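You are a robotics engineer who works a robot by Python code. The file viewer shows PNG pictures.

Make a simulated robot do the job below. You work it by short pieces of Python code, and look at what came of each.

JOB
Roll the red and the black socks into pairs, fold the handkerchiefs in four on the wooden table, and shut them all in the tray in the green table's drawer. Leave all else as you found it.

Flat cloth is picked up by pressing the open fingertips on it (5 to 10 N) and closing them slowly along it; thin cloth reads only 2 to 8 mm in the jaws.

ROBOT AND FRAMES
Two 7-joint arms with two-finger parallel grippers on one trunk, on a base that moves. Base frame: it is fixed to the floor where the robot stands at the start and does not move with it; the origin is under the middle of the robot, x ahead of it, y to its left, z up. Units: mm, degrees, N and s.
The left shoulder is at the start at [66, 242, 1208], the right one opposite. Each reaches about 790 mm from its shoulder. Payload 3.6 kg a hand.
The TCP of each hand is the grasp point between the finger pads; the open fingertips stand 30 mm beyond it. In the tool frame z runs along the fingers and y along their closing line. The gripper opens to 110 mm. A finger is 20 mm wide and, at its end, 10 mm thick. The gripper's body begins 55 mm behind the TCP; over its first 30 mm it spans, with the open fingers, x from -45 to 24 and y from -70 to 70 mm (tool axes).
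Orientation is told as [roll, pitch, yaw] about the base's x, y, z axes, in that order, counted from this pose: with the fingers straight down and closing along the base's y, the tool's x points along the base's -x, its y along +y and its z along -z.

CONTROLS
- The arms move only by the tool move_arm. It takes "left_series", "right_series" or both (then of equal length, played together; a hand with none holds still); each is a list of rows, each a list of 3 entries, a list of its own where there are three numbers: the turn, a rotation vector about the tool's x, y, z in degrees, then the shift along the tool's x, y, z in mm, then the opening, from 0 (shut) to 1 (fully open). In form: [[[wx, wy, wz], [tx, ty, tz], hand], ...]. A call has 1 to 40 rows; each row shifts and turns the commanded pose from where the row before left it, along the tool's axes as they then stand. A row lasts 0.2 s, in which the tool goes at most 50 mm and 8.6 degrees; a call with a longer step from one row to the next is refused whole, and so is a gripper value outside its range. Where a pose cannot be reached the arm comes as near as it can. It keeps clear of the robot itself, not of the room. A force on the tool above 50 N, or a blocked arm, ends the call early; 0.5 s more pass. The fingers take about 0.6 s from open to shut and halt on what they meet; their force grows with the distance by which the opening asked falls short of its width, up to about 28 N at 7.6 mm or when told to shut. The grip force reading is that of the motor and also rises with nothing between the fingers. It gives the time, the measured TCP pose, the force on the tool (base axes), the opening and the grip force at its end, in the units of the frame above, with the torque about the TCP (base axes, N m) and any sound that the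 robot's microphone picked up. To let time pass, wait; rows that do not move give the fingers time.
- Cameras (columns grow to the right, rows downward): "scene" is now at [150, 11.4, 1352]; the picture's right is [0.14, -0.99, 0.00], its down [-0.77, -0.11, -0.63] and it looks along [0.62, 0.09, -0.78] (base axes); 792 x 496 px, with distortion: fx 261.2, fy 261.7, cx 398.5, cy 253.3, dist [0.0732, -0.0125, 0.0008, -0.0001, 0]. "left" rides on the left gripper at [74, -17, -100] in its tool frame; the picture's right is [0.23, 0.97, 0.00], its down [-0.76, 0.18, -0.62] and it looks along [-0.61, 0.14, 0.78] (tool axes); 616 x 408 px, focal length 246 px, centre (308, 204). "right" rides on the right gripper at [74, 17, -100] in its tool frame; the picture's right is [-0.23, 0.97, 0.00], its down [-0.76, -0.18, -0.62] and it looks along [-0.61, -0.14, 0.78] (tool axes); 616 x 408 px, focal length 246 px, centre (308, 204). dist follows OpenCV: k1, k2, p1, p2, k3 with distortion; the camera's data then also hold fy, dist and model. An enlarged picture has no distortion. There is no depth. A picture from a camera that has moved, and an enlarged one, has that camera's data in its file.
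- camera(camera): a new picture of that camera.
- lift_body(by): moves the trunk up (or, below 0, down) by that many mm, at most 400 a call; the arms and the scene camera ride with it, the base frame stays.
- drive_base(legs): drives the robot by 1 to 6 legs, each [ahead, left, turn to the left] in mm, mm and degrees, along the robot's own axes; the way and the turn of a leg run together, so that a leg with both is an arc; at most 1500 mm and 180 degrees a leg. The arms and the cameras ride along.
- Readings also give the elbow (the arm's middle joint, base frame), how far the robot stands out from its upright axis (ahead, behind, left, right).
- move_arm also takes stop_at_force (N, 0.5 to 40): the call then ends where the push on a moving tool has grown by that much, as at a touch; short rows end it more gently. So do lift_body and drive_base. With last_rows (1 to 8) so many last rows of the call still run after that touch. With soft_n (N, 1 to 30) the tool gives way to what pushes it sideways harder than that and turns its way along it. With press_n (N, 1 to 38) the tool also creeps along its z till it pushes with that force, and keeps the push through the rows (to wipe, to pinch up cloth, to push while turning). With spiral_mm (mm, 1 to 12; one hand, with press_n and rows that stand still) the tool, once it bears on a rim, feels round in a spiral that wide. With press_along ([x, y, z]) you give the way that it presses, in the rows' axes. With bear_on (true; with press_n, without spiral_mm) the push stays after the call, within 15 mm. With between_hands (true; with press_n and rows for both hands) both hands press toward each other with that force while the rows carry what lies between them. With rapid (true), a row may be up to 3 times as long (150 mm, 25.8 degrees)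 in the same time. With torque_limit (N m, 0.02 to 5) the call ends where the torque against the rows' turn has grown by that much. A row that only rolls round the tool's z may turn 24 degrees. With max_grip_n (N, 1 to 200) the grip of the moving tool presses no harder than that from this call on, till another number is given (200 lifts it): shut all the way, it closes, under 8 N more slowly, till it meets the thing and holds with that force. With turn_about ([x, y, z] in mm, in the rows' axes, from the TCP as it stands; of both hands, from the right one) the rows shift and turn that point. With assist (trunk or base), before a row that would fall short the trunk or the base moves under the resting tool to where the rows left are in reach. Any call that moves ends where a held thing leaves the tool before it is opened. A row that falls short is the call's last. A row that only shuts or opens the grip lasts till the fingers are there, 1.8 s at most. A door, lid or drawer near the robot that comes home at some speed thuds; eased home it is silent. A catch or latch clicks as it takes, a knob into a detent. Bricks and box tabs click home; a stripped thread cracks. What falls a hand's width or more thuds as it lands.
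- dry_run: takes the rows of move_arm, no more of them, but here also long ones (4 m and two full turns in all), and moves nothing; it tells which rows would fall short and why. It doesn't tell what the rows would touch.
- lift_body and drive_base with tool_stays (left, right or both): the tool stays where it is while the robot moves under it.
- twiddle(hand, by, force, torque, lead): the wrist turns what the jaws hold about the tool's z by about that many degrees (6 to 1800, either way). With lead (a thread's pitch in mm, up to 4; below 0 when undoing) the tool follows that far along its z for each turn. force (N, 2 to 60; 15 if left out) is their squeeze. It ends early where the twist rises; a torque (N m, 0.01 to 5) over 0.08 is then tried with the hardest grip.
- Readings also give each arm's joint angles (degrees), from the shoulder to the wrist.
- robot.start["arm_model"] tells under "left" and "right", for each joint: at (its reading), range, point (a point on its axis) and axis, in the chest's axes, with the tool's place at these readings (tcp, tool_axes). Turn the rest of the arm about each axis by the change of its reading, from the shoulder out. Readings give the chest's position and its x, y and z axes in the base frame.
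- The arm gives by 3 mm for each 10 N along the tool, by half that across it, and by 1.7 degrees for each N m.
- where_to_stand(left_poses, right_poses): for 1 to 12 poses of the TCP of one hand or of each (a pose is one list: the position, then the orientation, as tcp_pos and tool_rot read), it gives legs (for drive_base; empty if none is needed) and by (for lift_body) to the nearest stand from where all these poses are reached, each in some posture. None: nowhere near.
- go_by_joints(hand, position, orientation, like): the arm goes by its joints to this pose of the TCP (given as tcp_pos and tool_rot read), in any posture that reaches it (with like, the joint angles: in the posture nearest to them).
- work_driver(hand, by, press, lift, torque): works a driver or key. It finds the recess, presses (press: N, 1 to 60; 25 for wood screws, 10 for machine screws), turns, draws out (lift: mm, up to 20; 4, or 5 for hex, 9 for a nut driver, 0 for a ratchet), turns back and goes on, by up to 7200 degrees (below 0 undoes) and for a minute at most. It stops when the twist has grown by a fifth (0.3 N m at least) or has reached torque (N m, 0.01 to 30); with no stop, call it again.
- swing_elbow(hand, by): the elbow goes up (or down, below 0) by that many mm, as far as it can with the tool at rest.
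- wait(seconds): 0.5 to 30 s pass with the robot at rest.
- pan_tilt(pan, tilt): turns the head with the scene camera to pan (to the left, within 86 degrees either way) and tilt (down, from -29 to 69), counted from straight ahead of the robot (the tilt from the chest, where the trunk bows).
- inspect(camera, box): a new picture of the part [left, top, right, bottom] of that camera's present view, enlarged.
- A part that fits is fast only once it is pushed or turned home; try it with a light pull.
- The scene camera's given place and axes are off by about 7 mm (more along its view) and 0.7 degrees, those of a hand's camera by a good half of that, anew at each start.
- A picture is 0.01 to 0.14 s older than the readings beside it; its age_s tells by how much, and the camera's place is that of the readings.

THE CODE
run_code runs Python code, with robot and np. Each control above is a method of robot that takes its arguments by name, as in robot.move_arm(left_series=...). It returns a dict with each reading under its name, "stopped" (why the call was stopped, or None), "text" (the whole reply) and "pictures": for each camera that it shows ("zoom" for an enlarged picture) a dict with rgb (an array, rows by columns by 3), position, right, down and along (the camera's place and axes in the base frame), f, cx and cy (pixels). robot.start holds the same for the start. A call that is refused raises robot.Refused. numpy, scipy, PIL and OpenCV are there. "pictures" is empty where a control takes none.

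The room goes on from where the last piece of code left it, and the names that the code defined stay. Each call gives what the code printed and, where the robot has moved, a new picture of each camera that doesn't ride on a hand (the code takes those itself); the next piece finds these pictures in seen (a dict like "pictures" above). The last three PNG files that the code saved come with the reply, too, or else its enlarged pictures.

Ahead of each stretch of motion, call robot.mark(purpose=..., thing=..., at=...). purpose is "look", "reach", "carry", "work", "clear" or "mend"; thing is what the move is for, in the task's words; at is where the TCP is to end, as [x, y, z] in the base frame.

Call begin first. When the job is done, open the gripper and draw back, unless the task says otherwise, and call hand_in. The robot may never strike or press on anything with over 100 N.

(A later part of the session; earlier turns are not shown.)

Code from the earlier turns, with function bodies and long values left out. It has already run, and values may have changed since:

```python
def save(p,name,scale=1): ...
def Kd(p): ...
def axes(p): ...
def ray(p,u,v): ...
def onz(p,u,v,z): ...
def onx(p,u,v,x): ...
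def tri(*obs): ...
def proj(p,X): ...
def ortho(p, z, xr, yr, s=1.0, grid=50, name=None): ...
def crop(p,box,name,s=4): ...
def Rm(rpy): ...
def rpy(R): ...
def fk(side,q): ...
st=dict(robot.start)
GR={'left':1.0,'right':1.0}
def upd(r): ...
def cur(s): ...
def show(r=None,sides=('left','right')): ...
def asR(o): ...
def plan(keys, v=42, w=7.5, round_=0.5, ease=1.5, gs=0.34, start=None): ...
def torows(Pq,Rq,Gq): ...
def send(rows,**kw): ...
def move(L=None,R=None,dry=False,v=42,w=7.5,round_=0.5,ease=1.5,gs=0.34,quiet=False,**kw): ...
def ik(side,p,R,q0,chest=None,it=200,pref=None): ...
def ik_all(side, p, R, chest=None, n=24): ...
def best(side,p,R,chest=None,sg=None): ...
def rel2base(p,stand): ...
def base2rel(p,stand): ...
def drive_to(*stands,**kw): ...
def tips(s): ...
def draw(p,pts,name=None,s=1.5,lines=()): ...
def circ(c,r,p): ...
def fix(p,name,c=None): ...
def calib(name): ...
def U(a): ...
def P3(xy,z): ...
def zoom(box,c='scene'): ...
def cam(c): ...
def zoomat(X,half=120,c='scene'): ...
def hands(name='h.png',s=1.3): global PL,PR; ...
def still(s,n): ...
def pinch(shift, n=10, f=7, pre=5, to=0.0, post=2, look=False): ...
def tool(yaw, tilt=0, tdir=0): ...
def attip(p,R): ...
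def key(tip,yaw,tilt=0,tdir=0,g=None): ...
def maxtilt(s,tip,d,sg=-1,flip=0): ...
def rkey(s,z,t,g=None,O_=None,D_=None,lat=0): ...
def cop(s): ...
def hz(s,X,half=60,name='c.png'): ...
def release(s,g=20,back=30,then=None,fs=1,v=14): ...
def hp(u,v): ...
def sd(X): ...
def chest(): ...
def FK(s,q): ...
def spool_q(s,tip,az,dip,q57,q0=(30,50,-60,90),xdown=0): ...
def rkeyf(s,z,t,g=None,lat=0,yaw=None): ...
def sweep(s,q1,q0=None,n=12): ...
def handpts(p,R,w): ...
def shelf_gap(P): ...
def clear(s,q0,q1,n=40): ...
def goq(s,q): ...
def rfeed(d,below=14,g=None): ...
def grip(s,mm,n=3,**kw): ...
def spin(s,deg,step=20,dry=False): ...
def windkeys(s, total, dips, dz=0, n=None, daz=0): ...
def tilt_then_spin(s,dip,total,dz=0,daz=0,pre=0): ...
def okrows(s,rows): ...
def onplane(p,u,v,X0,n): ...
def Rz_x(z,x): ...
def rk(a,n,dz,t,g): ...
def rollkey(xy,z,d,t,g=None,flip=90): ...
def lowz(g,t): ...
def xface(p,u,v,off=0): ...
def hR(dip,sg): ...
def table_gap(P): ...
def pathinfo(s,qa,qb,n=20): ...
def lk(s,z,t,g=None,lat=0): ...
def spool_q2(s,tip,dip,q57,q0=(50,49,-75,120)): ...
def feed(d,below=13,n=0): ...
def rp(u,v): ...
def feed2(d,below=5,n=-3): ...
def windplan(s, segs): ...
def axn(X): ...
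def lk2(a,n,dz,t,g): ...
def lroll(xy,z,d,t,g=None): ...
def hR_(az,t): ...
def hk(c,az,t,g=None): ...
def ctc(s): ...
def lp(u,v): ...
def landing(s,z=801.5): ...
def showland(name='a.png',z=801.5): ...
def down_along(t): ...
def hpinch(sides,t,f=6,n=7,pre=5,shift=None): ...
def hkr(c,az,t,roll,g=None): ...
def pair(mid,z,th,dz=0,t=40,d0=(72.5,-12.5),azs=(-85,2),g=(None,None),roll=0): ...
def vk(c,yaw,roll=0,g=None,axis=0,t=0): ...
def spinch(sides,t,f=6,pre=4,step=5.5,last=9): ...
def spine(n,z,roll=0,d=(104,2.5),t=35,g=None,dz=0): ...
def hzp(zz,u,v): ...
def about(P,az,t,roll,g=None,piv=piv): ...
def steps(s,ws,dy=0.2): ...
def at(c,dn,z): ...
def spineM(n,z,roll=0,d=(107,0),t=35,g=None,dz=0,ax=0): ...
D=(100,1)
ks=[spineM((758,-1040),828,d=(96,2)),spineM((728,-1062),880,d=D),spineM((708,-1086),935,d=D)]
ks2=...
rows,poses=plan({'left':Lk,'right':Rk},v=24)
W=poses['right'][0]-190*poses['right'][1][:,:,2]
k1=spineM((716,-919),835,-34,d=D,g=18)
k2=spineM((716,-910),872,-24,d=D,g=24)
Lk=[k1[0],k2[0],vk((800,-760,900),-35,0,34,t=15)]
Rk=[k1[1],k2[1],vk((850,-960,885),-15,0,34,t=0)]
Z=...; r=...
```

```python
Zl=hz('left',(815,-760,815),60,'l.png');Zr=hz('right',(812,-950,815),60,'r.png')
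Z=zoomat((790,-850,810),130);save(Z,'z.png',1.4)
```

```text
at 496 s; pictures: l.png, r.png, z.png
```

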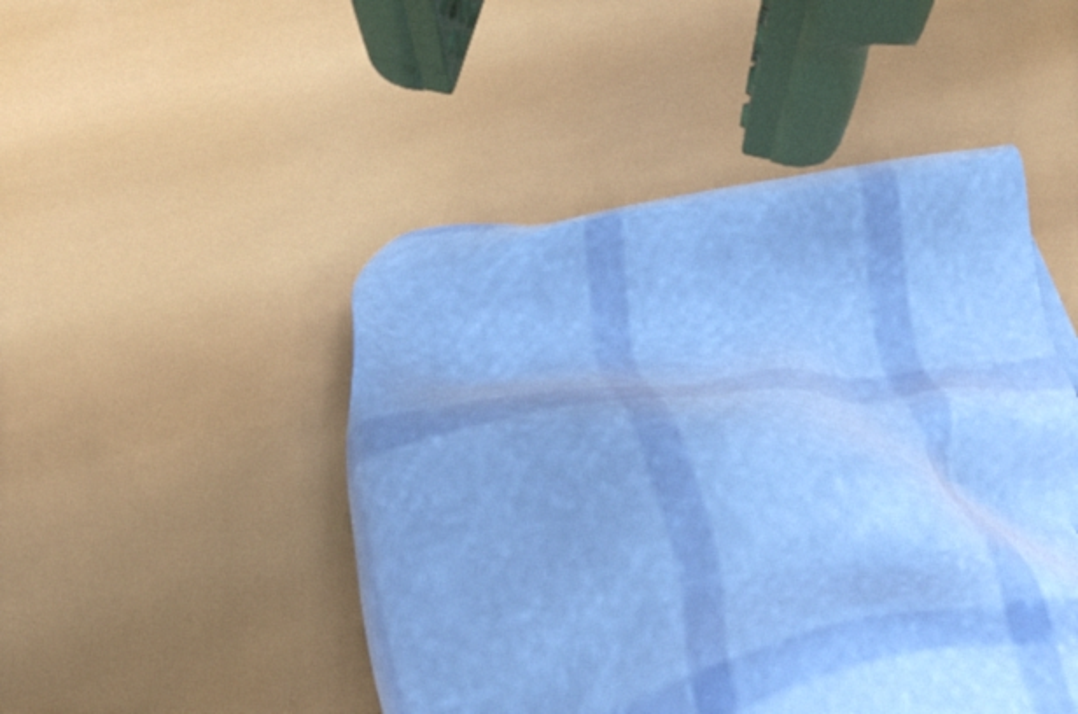

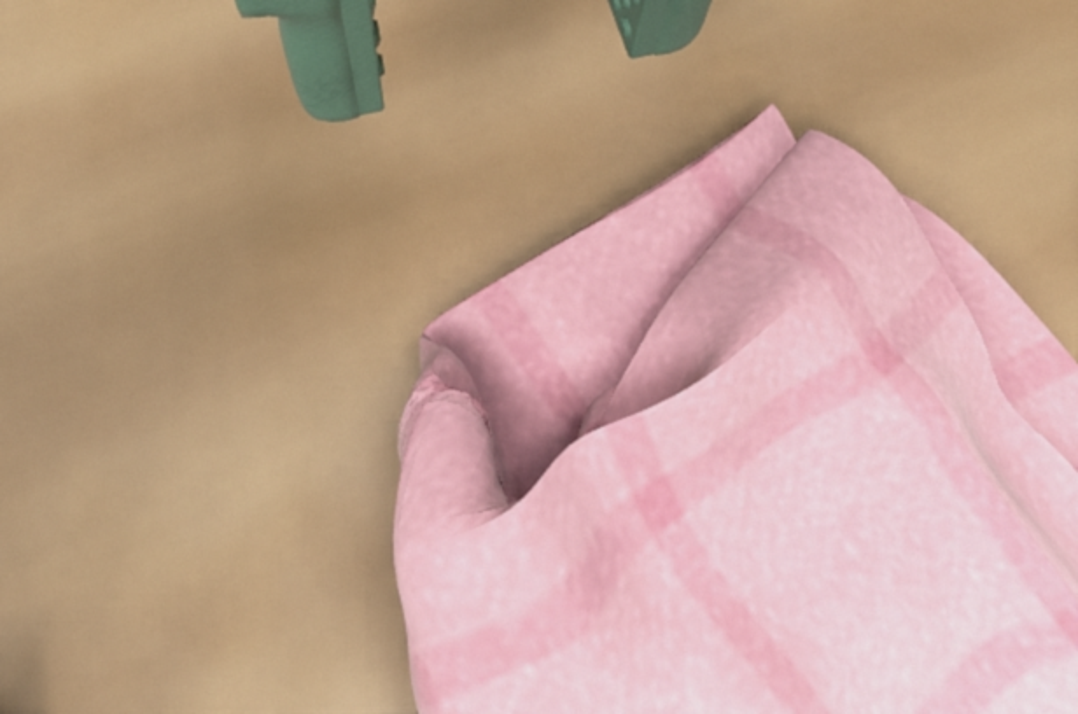

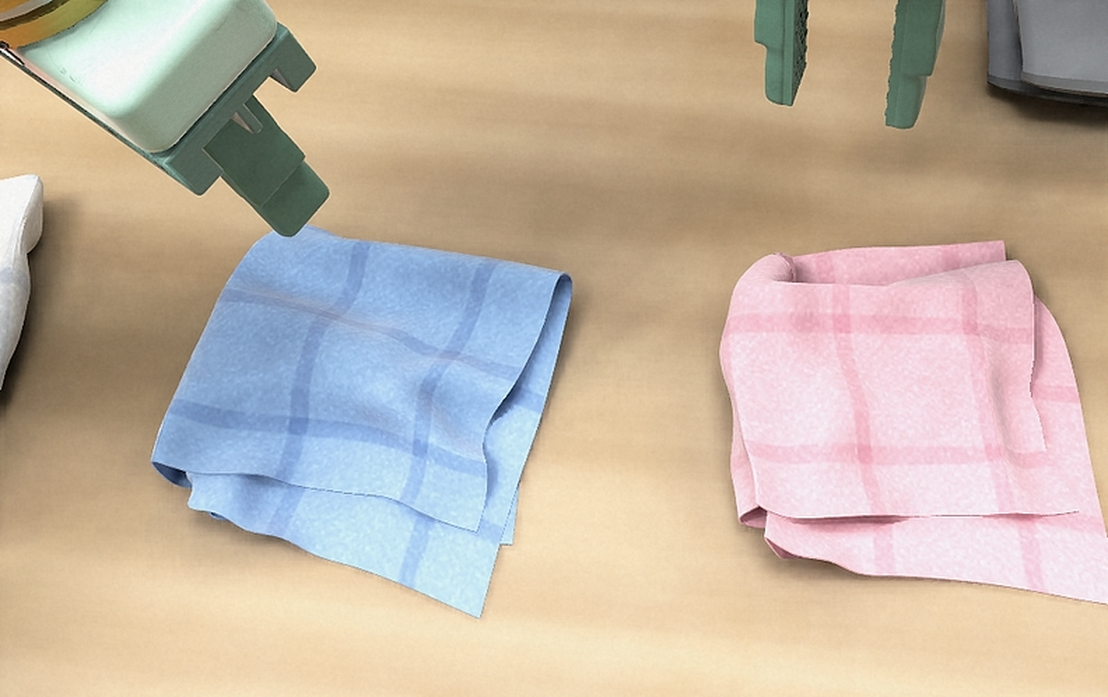

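```python
s=1.4
print('pink top',tri((Z,786/s,254/s),hzp(Zr,432,380)))
print('pink stripe',tri((Z,843/s,323/s),hzp(Zr,657,503)))
print('pink bottom corner',onz(*hzp(Zr,425,335),806),'fold end',tri((Z,1003/s,241/s),hzp(Zr,773,104)),tri((Z,1016/s,260/s),hzp(Zr,808,130)))
print('blue stripe',tri((Z,320/s,315/s),hzp(Zl,632,385)),tri((Z,360/s,243/s),hzp(Zl,603,214)))
print('blue corner',tri((Z,262/s,238/s),hzp(Zl,375,255)),tri((Z,226/s,294/s),hzp(Zl,358,442)))
for h in (812,820,828): print(h,onz(*hzp(Zl,378,250),h))
```

```text
pink top (array([ 826.5, -937.7,  821.4]), [0.1, 0.1])
pink stripe (array([ 794. , -959.1,  824.4]), [1.1, 1.1])
pink bottom corner [ 837.  -941.1  806. ] fold end (array([  841.4, -1023.9,   811.4]), [1.2, 1.2]) (array([  834.3, -1028.4,   808.3]), [1.0, 1.0])
blue stripe (array([ 795.8, -768.1,  828. ]), [1.6, 1.6]) (array([ 827.3, -776.7,  828.3]), [1.1, 1.1])
blue corner (array([ 832.6, -738. ,  826.4]), [2.4, 2.4]) (array([ 808.5, -728.1,  819.6]), [0.1, 0.1])
812 [ 847. -741.  812.]
820 [ 841.1 -739.8  820. ]
828 [ 835.2 -738.7  828. ]
at 496 s; pictures: none, as the robot has not moved
```

```python
def ck(c,az,roll=0,g=None,t=0): return vk(c,az,roll,g,axis=az,t=t)
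Rk=[ck((826,-944,850),-45,-4,31),ck((822.5,-946,828),-50,-4,31),ck((822.5,-946,806),-50,-4,31)]
r=move(R=Rk,dry=True,v=[24,16,9])
if 'every row' in r['text']:
    robot.mark(purpose='reach',thing='pink handkerchief',at=Rk[-1][0].tolist())
    r=move(R=Rk,v=[24,16,9])
    Zr=hz('right',(822,-946,808),45,'r0.png');Zl=hz('left',(822,-946,810),45,'l0.png')
```

```text
10 rows: every row is in reach
R [823.9, -944.8, 835.9] [-4.4, -0.1, -50.0] F [0.3, 0.1, 0.2] w 31.2 g 0.1 q [92, 8, -98, 76, 116, -100, 150] el [707, -1189, 1083]
t 498.9 stopped None ["right joints allow a turn about the tool's z of: [50.0, -340.0]"]
at 499 s; pictures: scene, r0.png, l0.png
```

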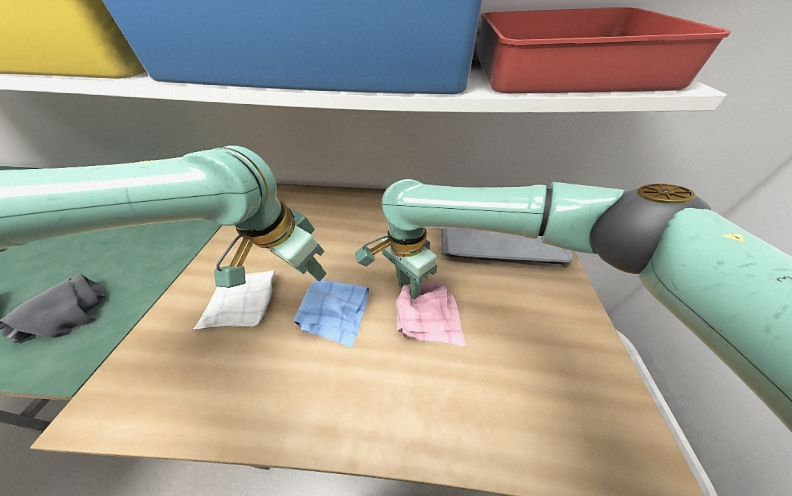

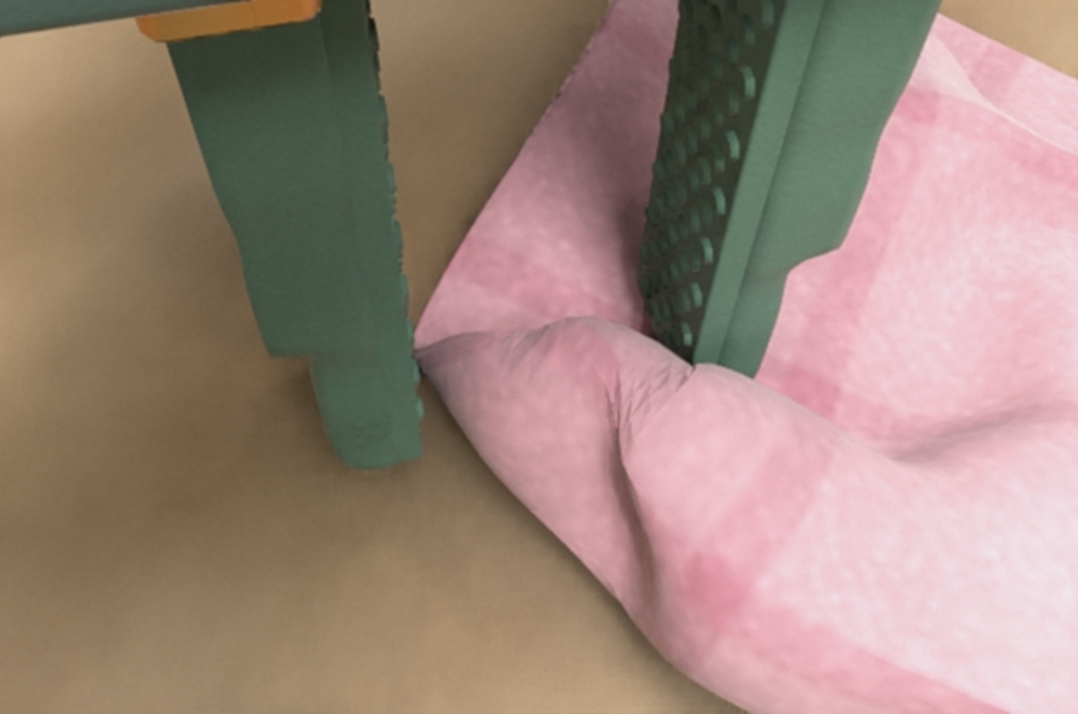

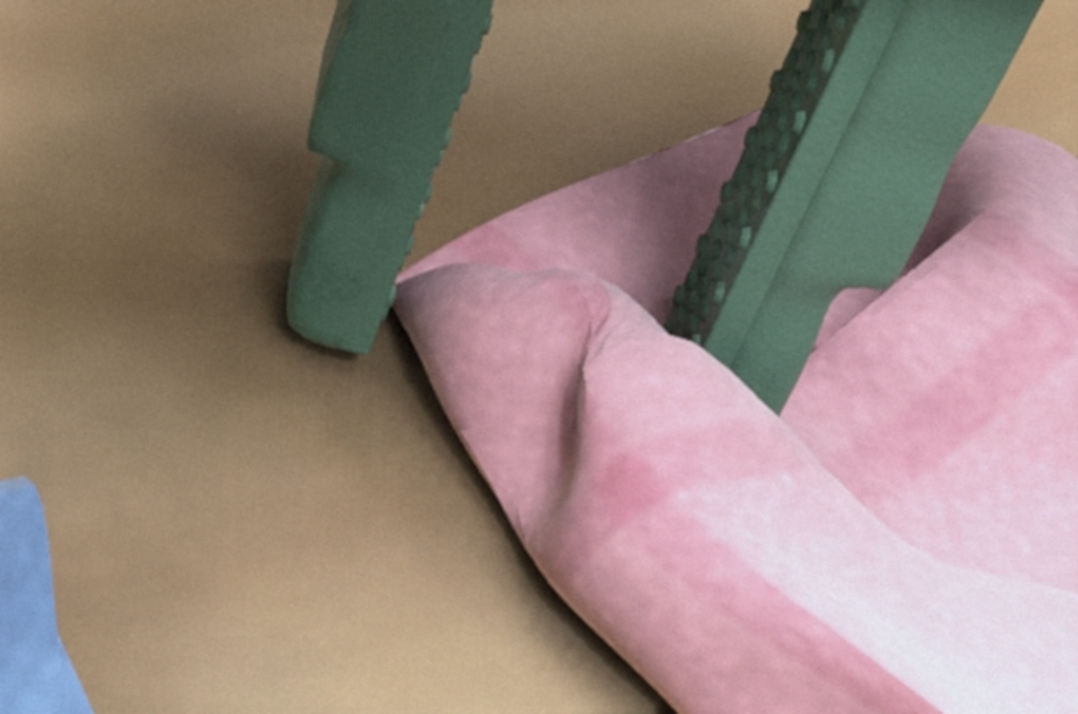

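```python
def sweep(s,ws,sg,frac=0.5):
    w0=GR[s]*110;out=[]
    for w in ws:
        out.append([[0,0,0],[0,sg*frac*max(0,w0-max(w,4)),0],w/110]);w0=min(w0,max(w,4))
    return out
r=send({'right':still('right',2)+sweep('right',[26,21,16,11,0,0,0],-1)},press_n=5);show(r,('right',))
Zr=hz('right',(815,-953,808),45,'r.png');Zl=hz('left',(815,-953,810),45,'l.png')
```

```text
R [813.7, -954.0, 833.9] [-4.1, -0.3, -49.9] F [1.7, 0.8, 4.3] w 3.8 g 7.1 q [92, 11, -98, 81, 115, -99, 152] el [706, -1202, 1083]
t 500.9 stopped None ["right joints allow a turn about the tool's z of: [50.0, -340.0]"]
at 501 s; pictures: scene, r.png, l.png
```

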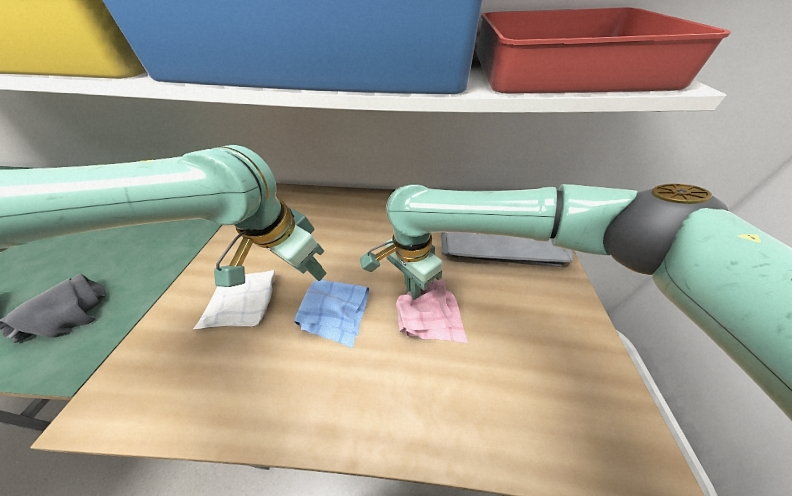

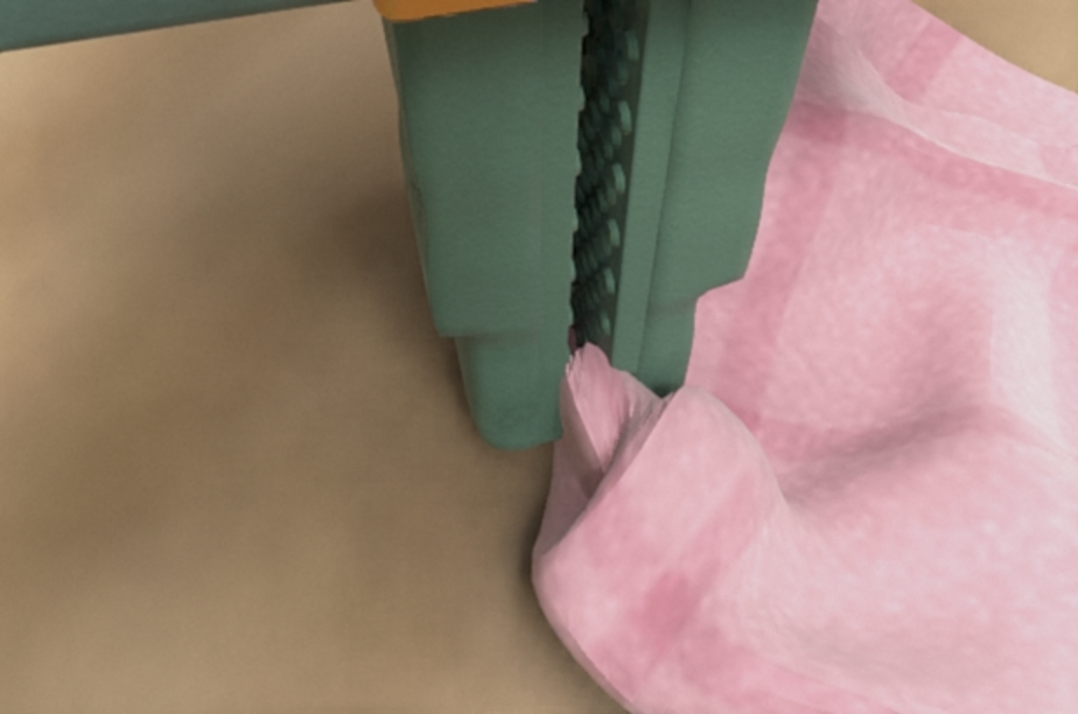

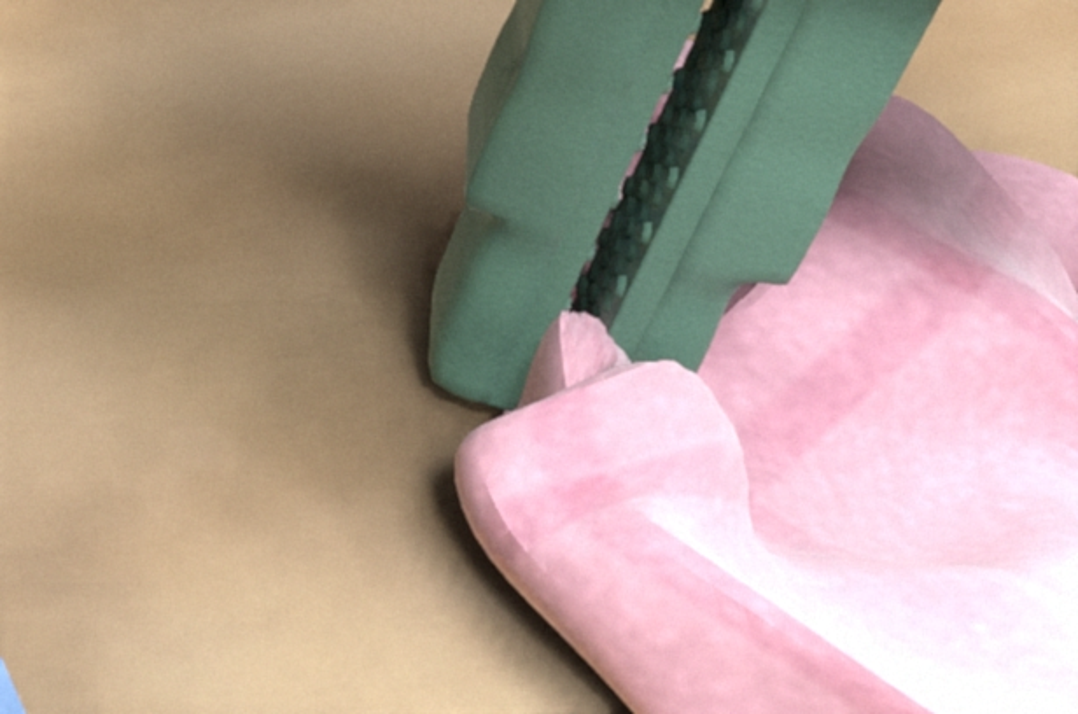

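```python
Rk=[ck((808,-958,835),-50,-3),ck((775,-988,915),-48,0),ck((735,-1020,985),-45,0)]
r=move(R=Rk,dry=True,v=26)
if 'every row' in r['text']:
    robot.mark(purpose='work',thing='pink handkerchief',at=Rk[-1][0].tolist())
    r=move(R=Rk,v=26)
    Zr=hz('right',(735,-1020,910),90,'r.png');Zl=hz('left',(735,-1020,900),110,'l.png')
    Z=zoomat((735,-1020,890),100);save(Z,'z.png',1.4)
```

```text
10 rows: every row is in reach
R [734.8, -1021.1, 1013.6] [0.2, 0.0, -44.8] F [0.4, 0.1, 0.0] w 3.5 g 6.3 q [116, 30, -94, 115, 137, -107, 162] el [673, -1304, 1206]
t 503.4 stopped None ["right joints allow a turn about the tool's z of: [60.0, -360.0]"]
at 504 s; pictures: scene, r.png, l.png, z.png
```

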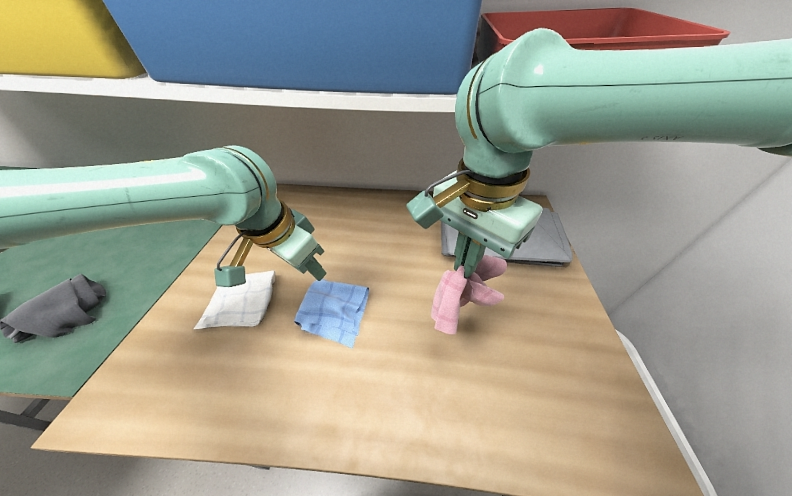

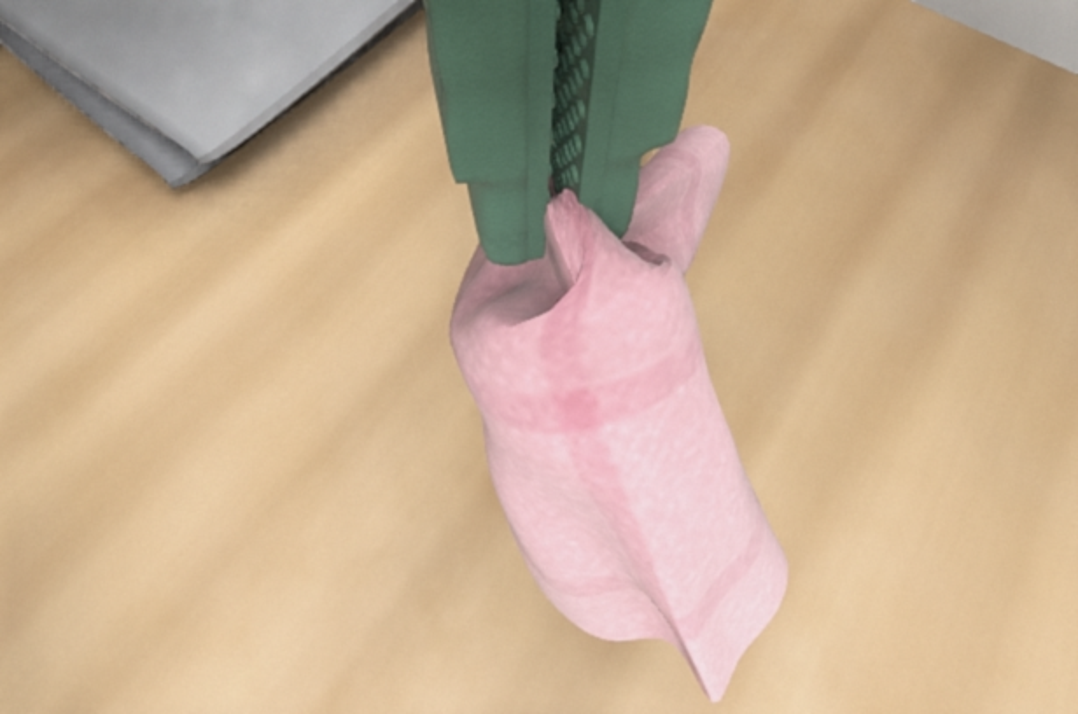

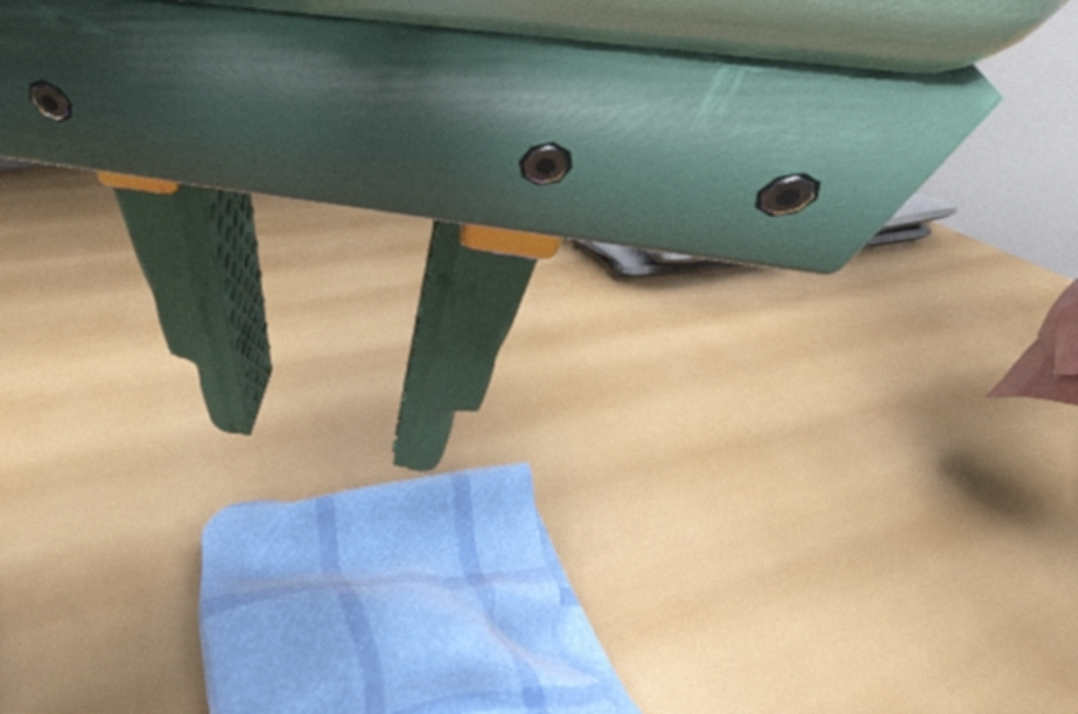

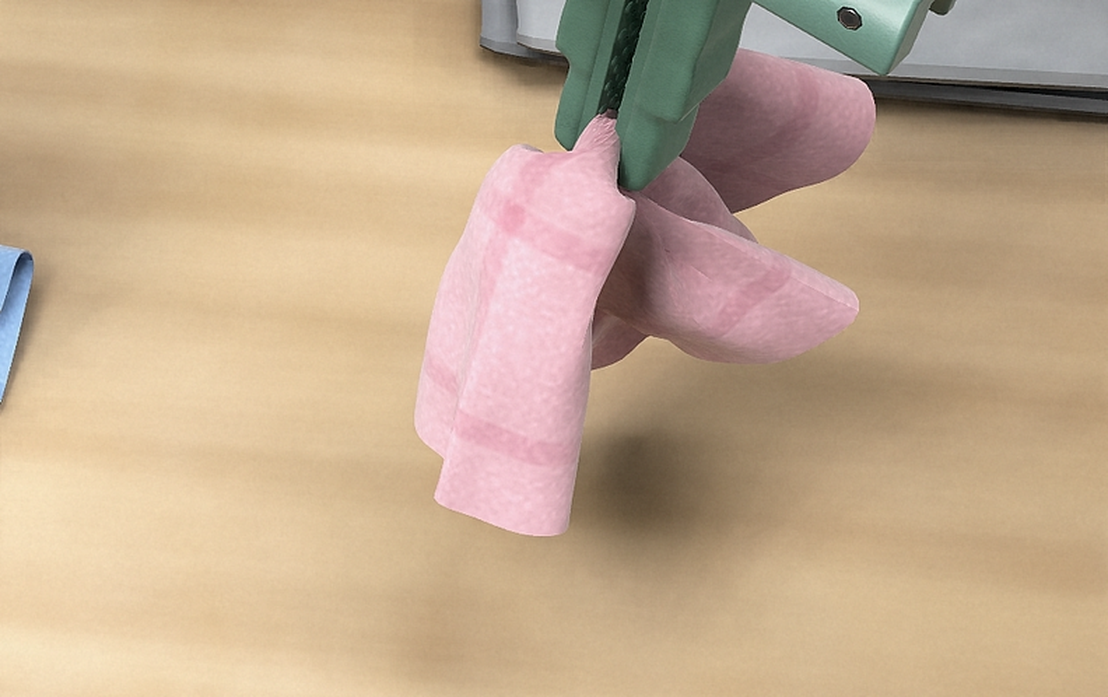

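```python
Rk=[ck((790,-1062,985),45,-10),ck((775,-1047,950),45,-28),ck((735,-1007,895),45,-34),ck((685,-957,832),45,-34),ck((672,-944,813),45,-34)]
r=move(R=Rk,dry=True,v=20)
if 'every row' in r['text']:
    robot.mark(purpose='work',thing='pink handkerchief',at=Rk[-1][0].tolist())
    r=move(R=Rk,v=20)
    hands('h.png')
    Z=zoomat((735,-1005,810),100);save(Z,'z.png',1.4)
```

```text
27 rows: every row is in reach
R [659.3, -931.1, 837.2] [-33.9, 0.1, 44.7] F [0.6, 0.1, 0.7] w 3.5 g 6.1 q [93, -7, -111, 110, 118, -136, 127] el [700, -1106, 1082]
t 510.2 stopped None ["right joints allow a turn about the tool's z of: [50.0, -310.0]"]
at 510 s; pictures: scene, h.png, z.png
```

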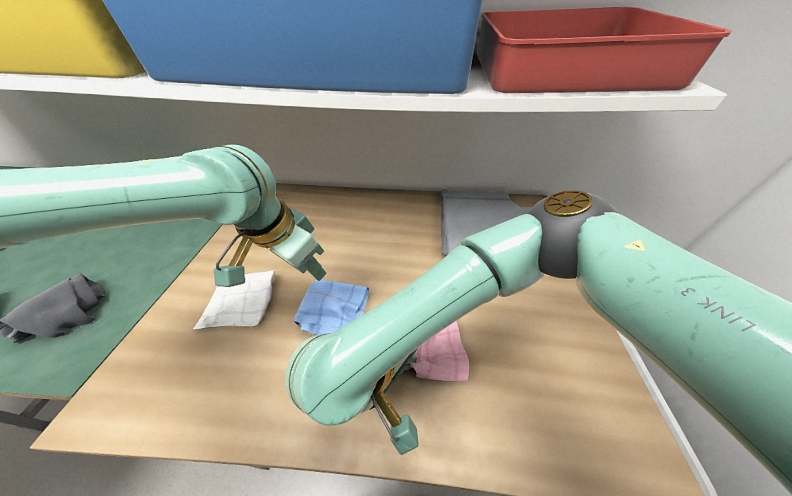

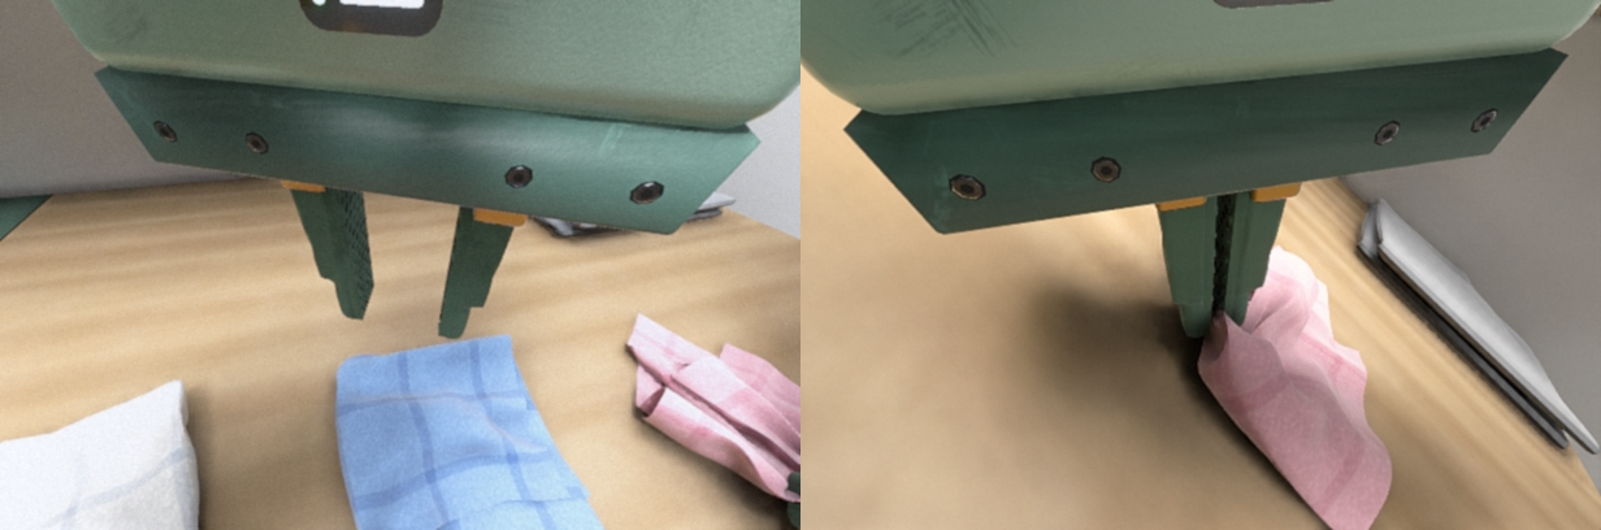

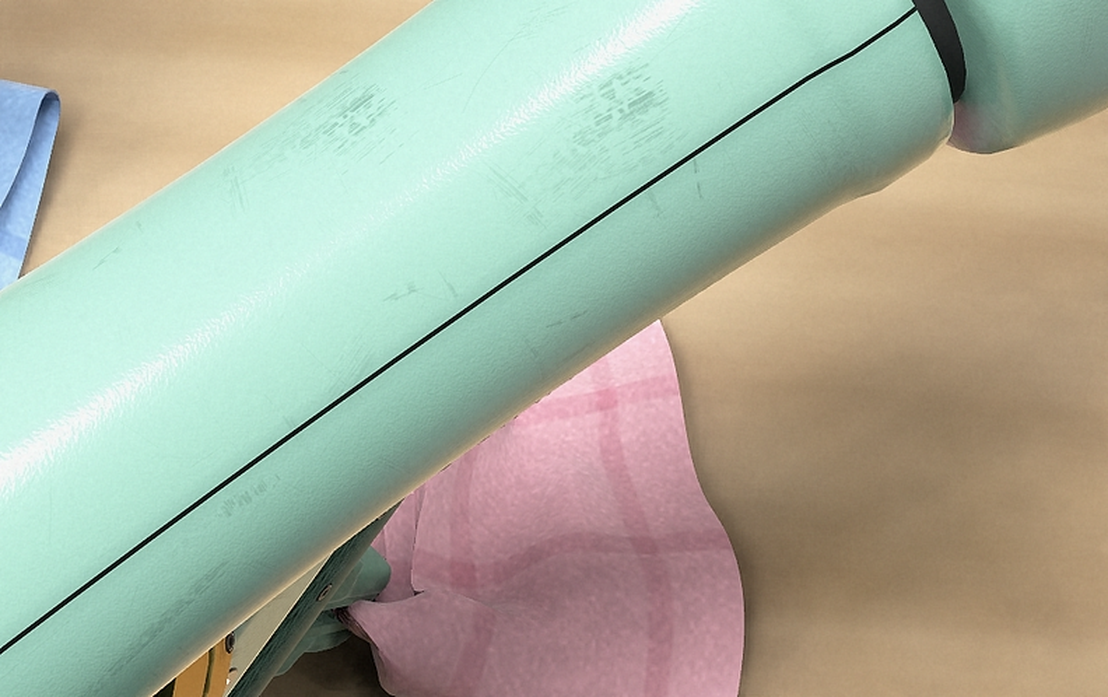

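```python
import inspect as _i
show()
hands('h1.png')
```

```text
L [793.8, -757.2, 929.5] [0.1, -14.9, -35.2] F [0.0, -0.2, -0.3] w 32.5 g 0.1 q [100, 49, -93, 119, 105, -89, 62] el [625, -470, 1131]
R [659.3, -931.1, 837.2] [-33.9, 0.1, 44.7] F [0.6, 0.1, 0.7] w 3.5 g 6.1 q [93, -7, -111, 110, 118, -136, 127] el [700, -1106, 1082]
t 510.2 stopped None ["right joints allow a turn about the tool's z of: [50.0, -310.0]"]
at 510 s; pictures: h1.png
```

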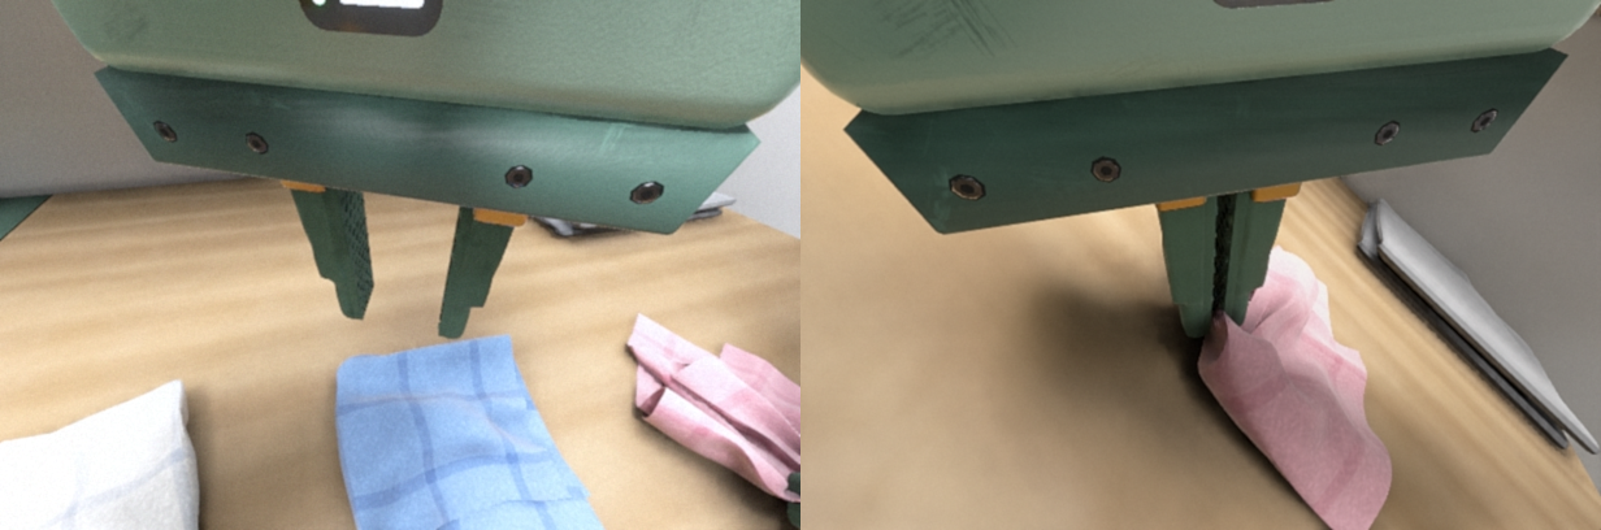

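```python
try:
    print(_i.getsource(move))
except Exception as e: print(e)
print(cur('right')); print(ctc('right'))
print(ck((672,-944,813),45,-34))
print(tool)
a=hz('left',(735,-1000,805),110,'c1.png')
b=hz('right',(735,-1000,805),110,'c2.png')
p=cam('scene'); save(p,'s.png',2)
```

```text
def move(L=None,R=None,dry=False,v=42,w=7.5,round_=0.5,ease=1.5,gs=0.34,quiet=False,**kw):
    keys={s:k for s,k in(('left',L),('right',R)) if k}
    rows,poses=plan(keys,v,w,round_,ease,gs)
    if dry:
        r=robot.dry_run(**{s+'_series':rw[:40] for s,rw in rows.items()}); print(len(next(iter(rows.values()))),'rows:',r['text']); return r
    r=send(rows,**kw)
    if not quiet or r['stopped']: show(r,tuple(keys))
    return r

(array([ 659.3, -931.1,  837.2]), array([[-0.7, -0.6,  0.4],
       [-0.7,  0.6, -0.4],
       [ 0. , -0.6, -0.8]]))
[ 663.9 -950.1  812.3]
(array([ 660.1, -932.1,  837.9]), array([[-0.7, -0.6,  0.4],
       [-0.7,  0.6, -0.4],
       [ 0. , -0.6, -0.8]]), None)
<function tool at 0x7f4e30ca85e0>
at 510 s; pictures: c1.png, c2.png, s.png
```

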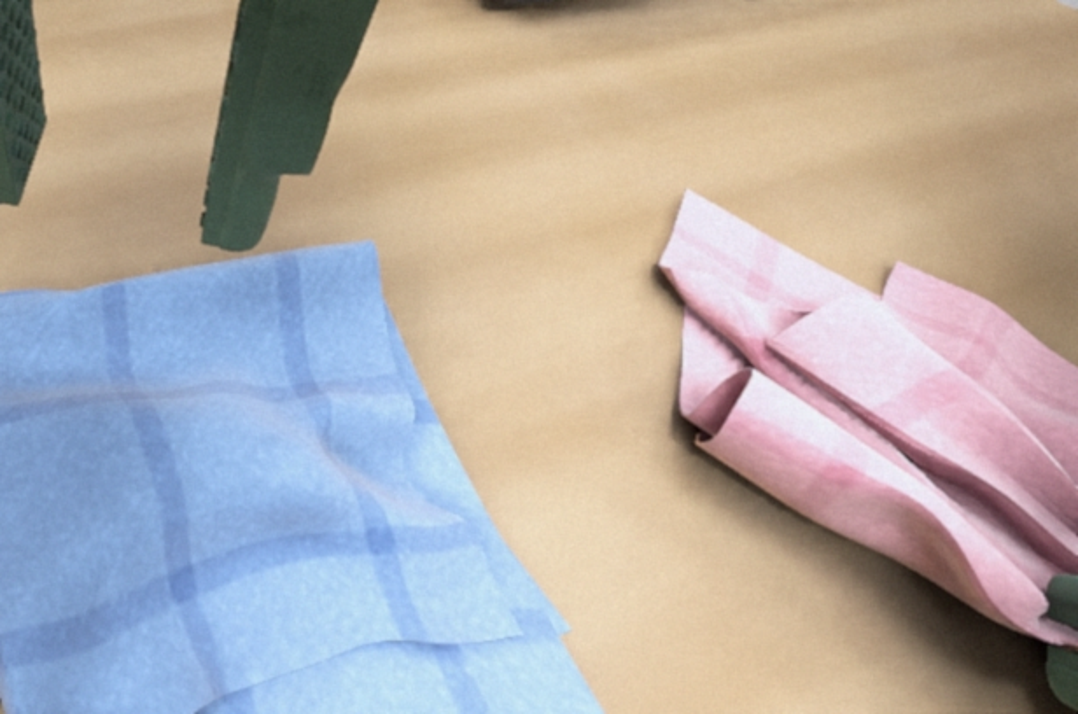

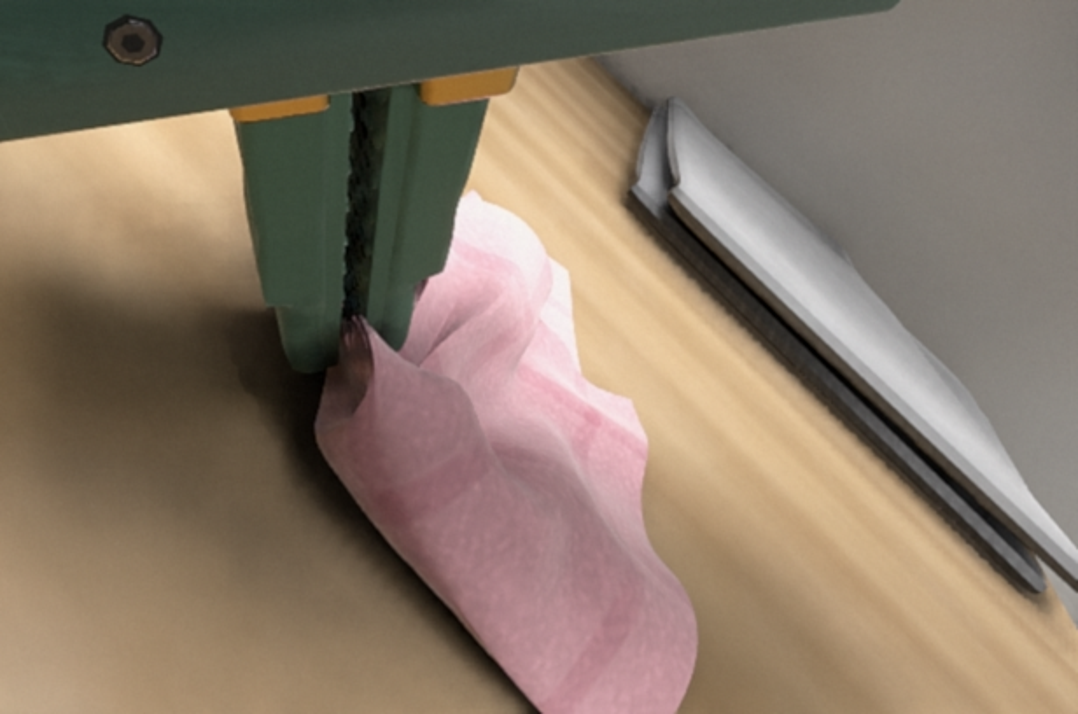

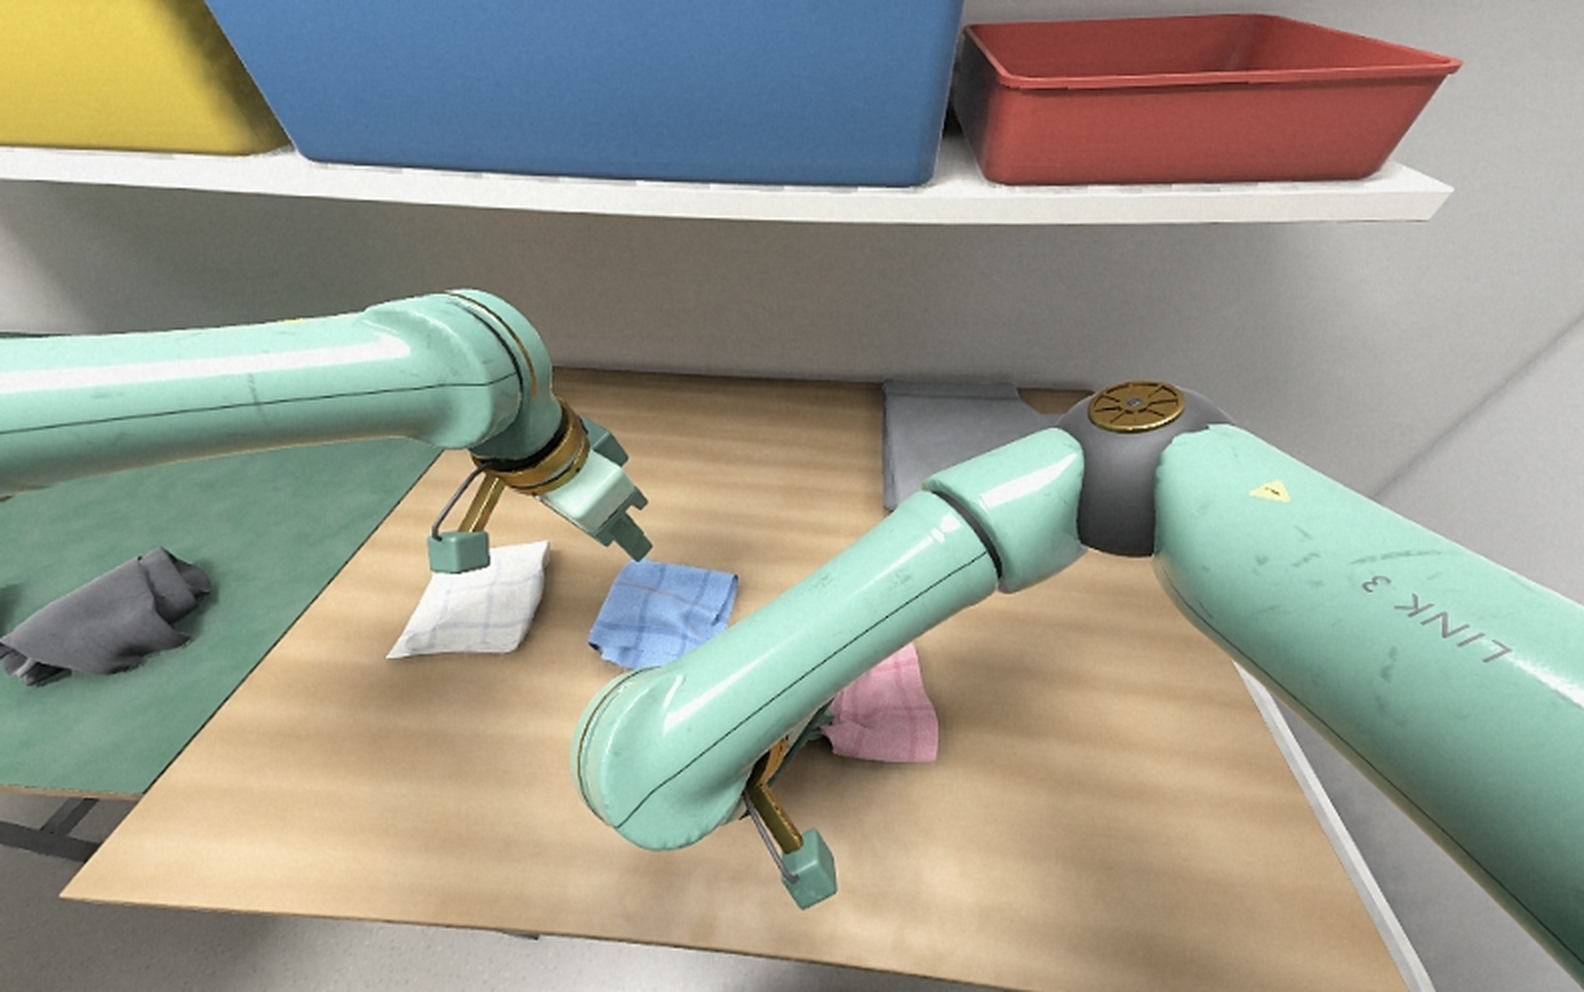

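```python
p0,R0=cur('right')
K=[(p0-4*R0[:,1],R0,11),(p0-8*R0[:,1],R0,19)]
K2=[(p0-8*R0[:,1]+U(135)*16+[0,0,10],R0,20),ck((648,-925,865),50,-25,24),ck((655,-1040,905),75,-8,30,t=14),ck((660,-1105,895),88,0,34,t=22)]
move(R=K+K2,dry=True)
robot.mark(purpose='clear',thing='pink handkerchief',at=K2[-1][0].tolist())
r=send({'right':[[[0,0,0],[0,-3.5,0],9/110],[[0,0,0],[0,-4,0],17/110],[[0,0,0],[0,0.2,0],17/110]]})
move(R=K2,v=34)
hands('h1.png')
p=cam('scene'); save(p,'s.png',2)
z=zoomat((735,-1000,805),140); save(z,'z.png',1.5)
```

```text
11 rows: right hand would fall short: row 3, 8, 9, 10, 11 (row 3: the arm would meet the robot's body; short by 7.0 mm and 2.0 degrees; another posture of the arm reaches the last pose; with assist the robot looks for a place from which the rows are in reach)
R [643.9, -923.7, 880.8] [-27.2, -0.1, 49.0] F [0.4, 0.2, -0.1] w 24.5 g 0.0 q [96, -4, -104, 117, 122, -136, 124] el [706, -1121, 1103]
t 512.1 stopped None ["right hand out of reach, approached as far as the arm can: row 3 (row 3: the arm would meet the robot's body; short by 13.0 mm and 4.0 degrees)", "right joints allow a turn about the tool's z of: [0.0, -310.0]"]
at 512 s; pictures: scene, h1.png, s.png, z.png
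```

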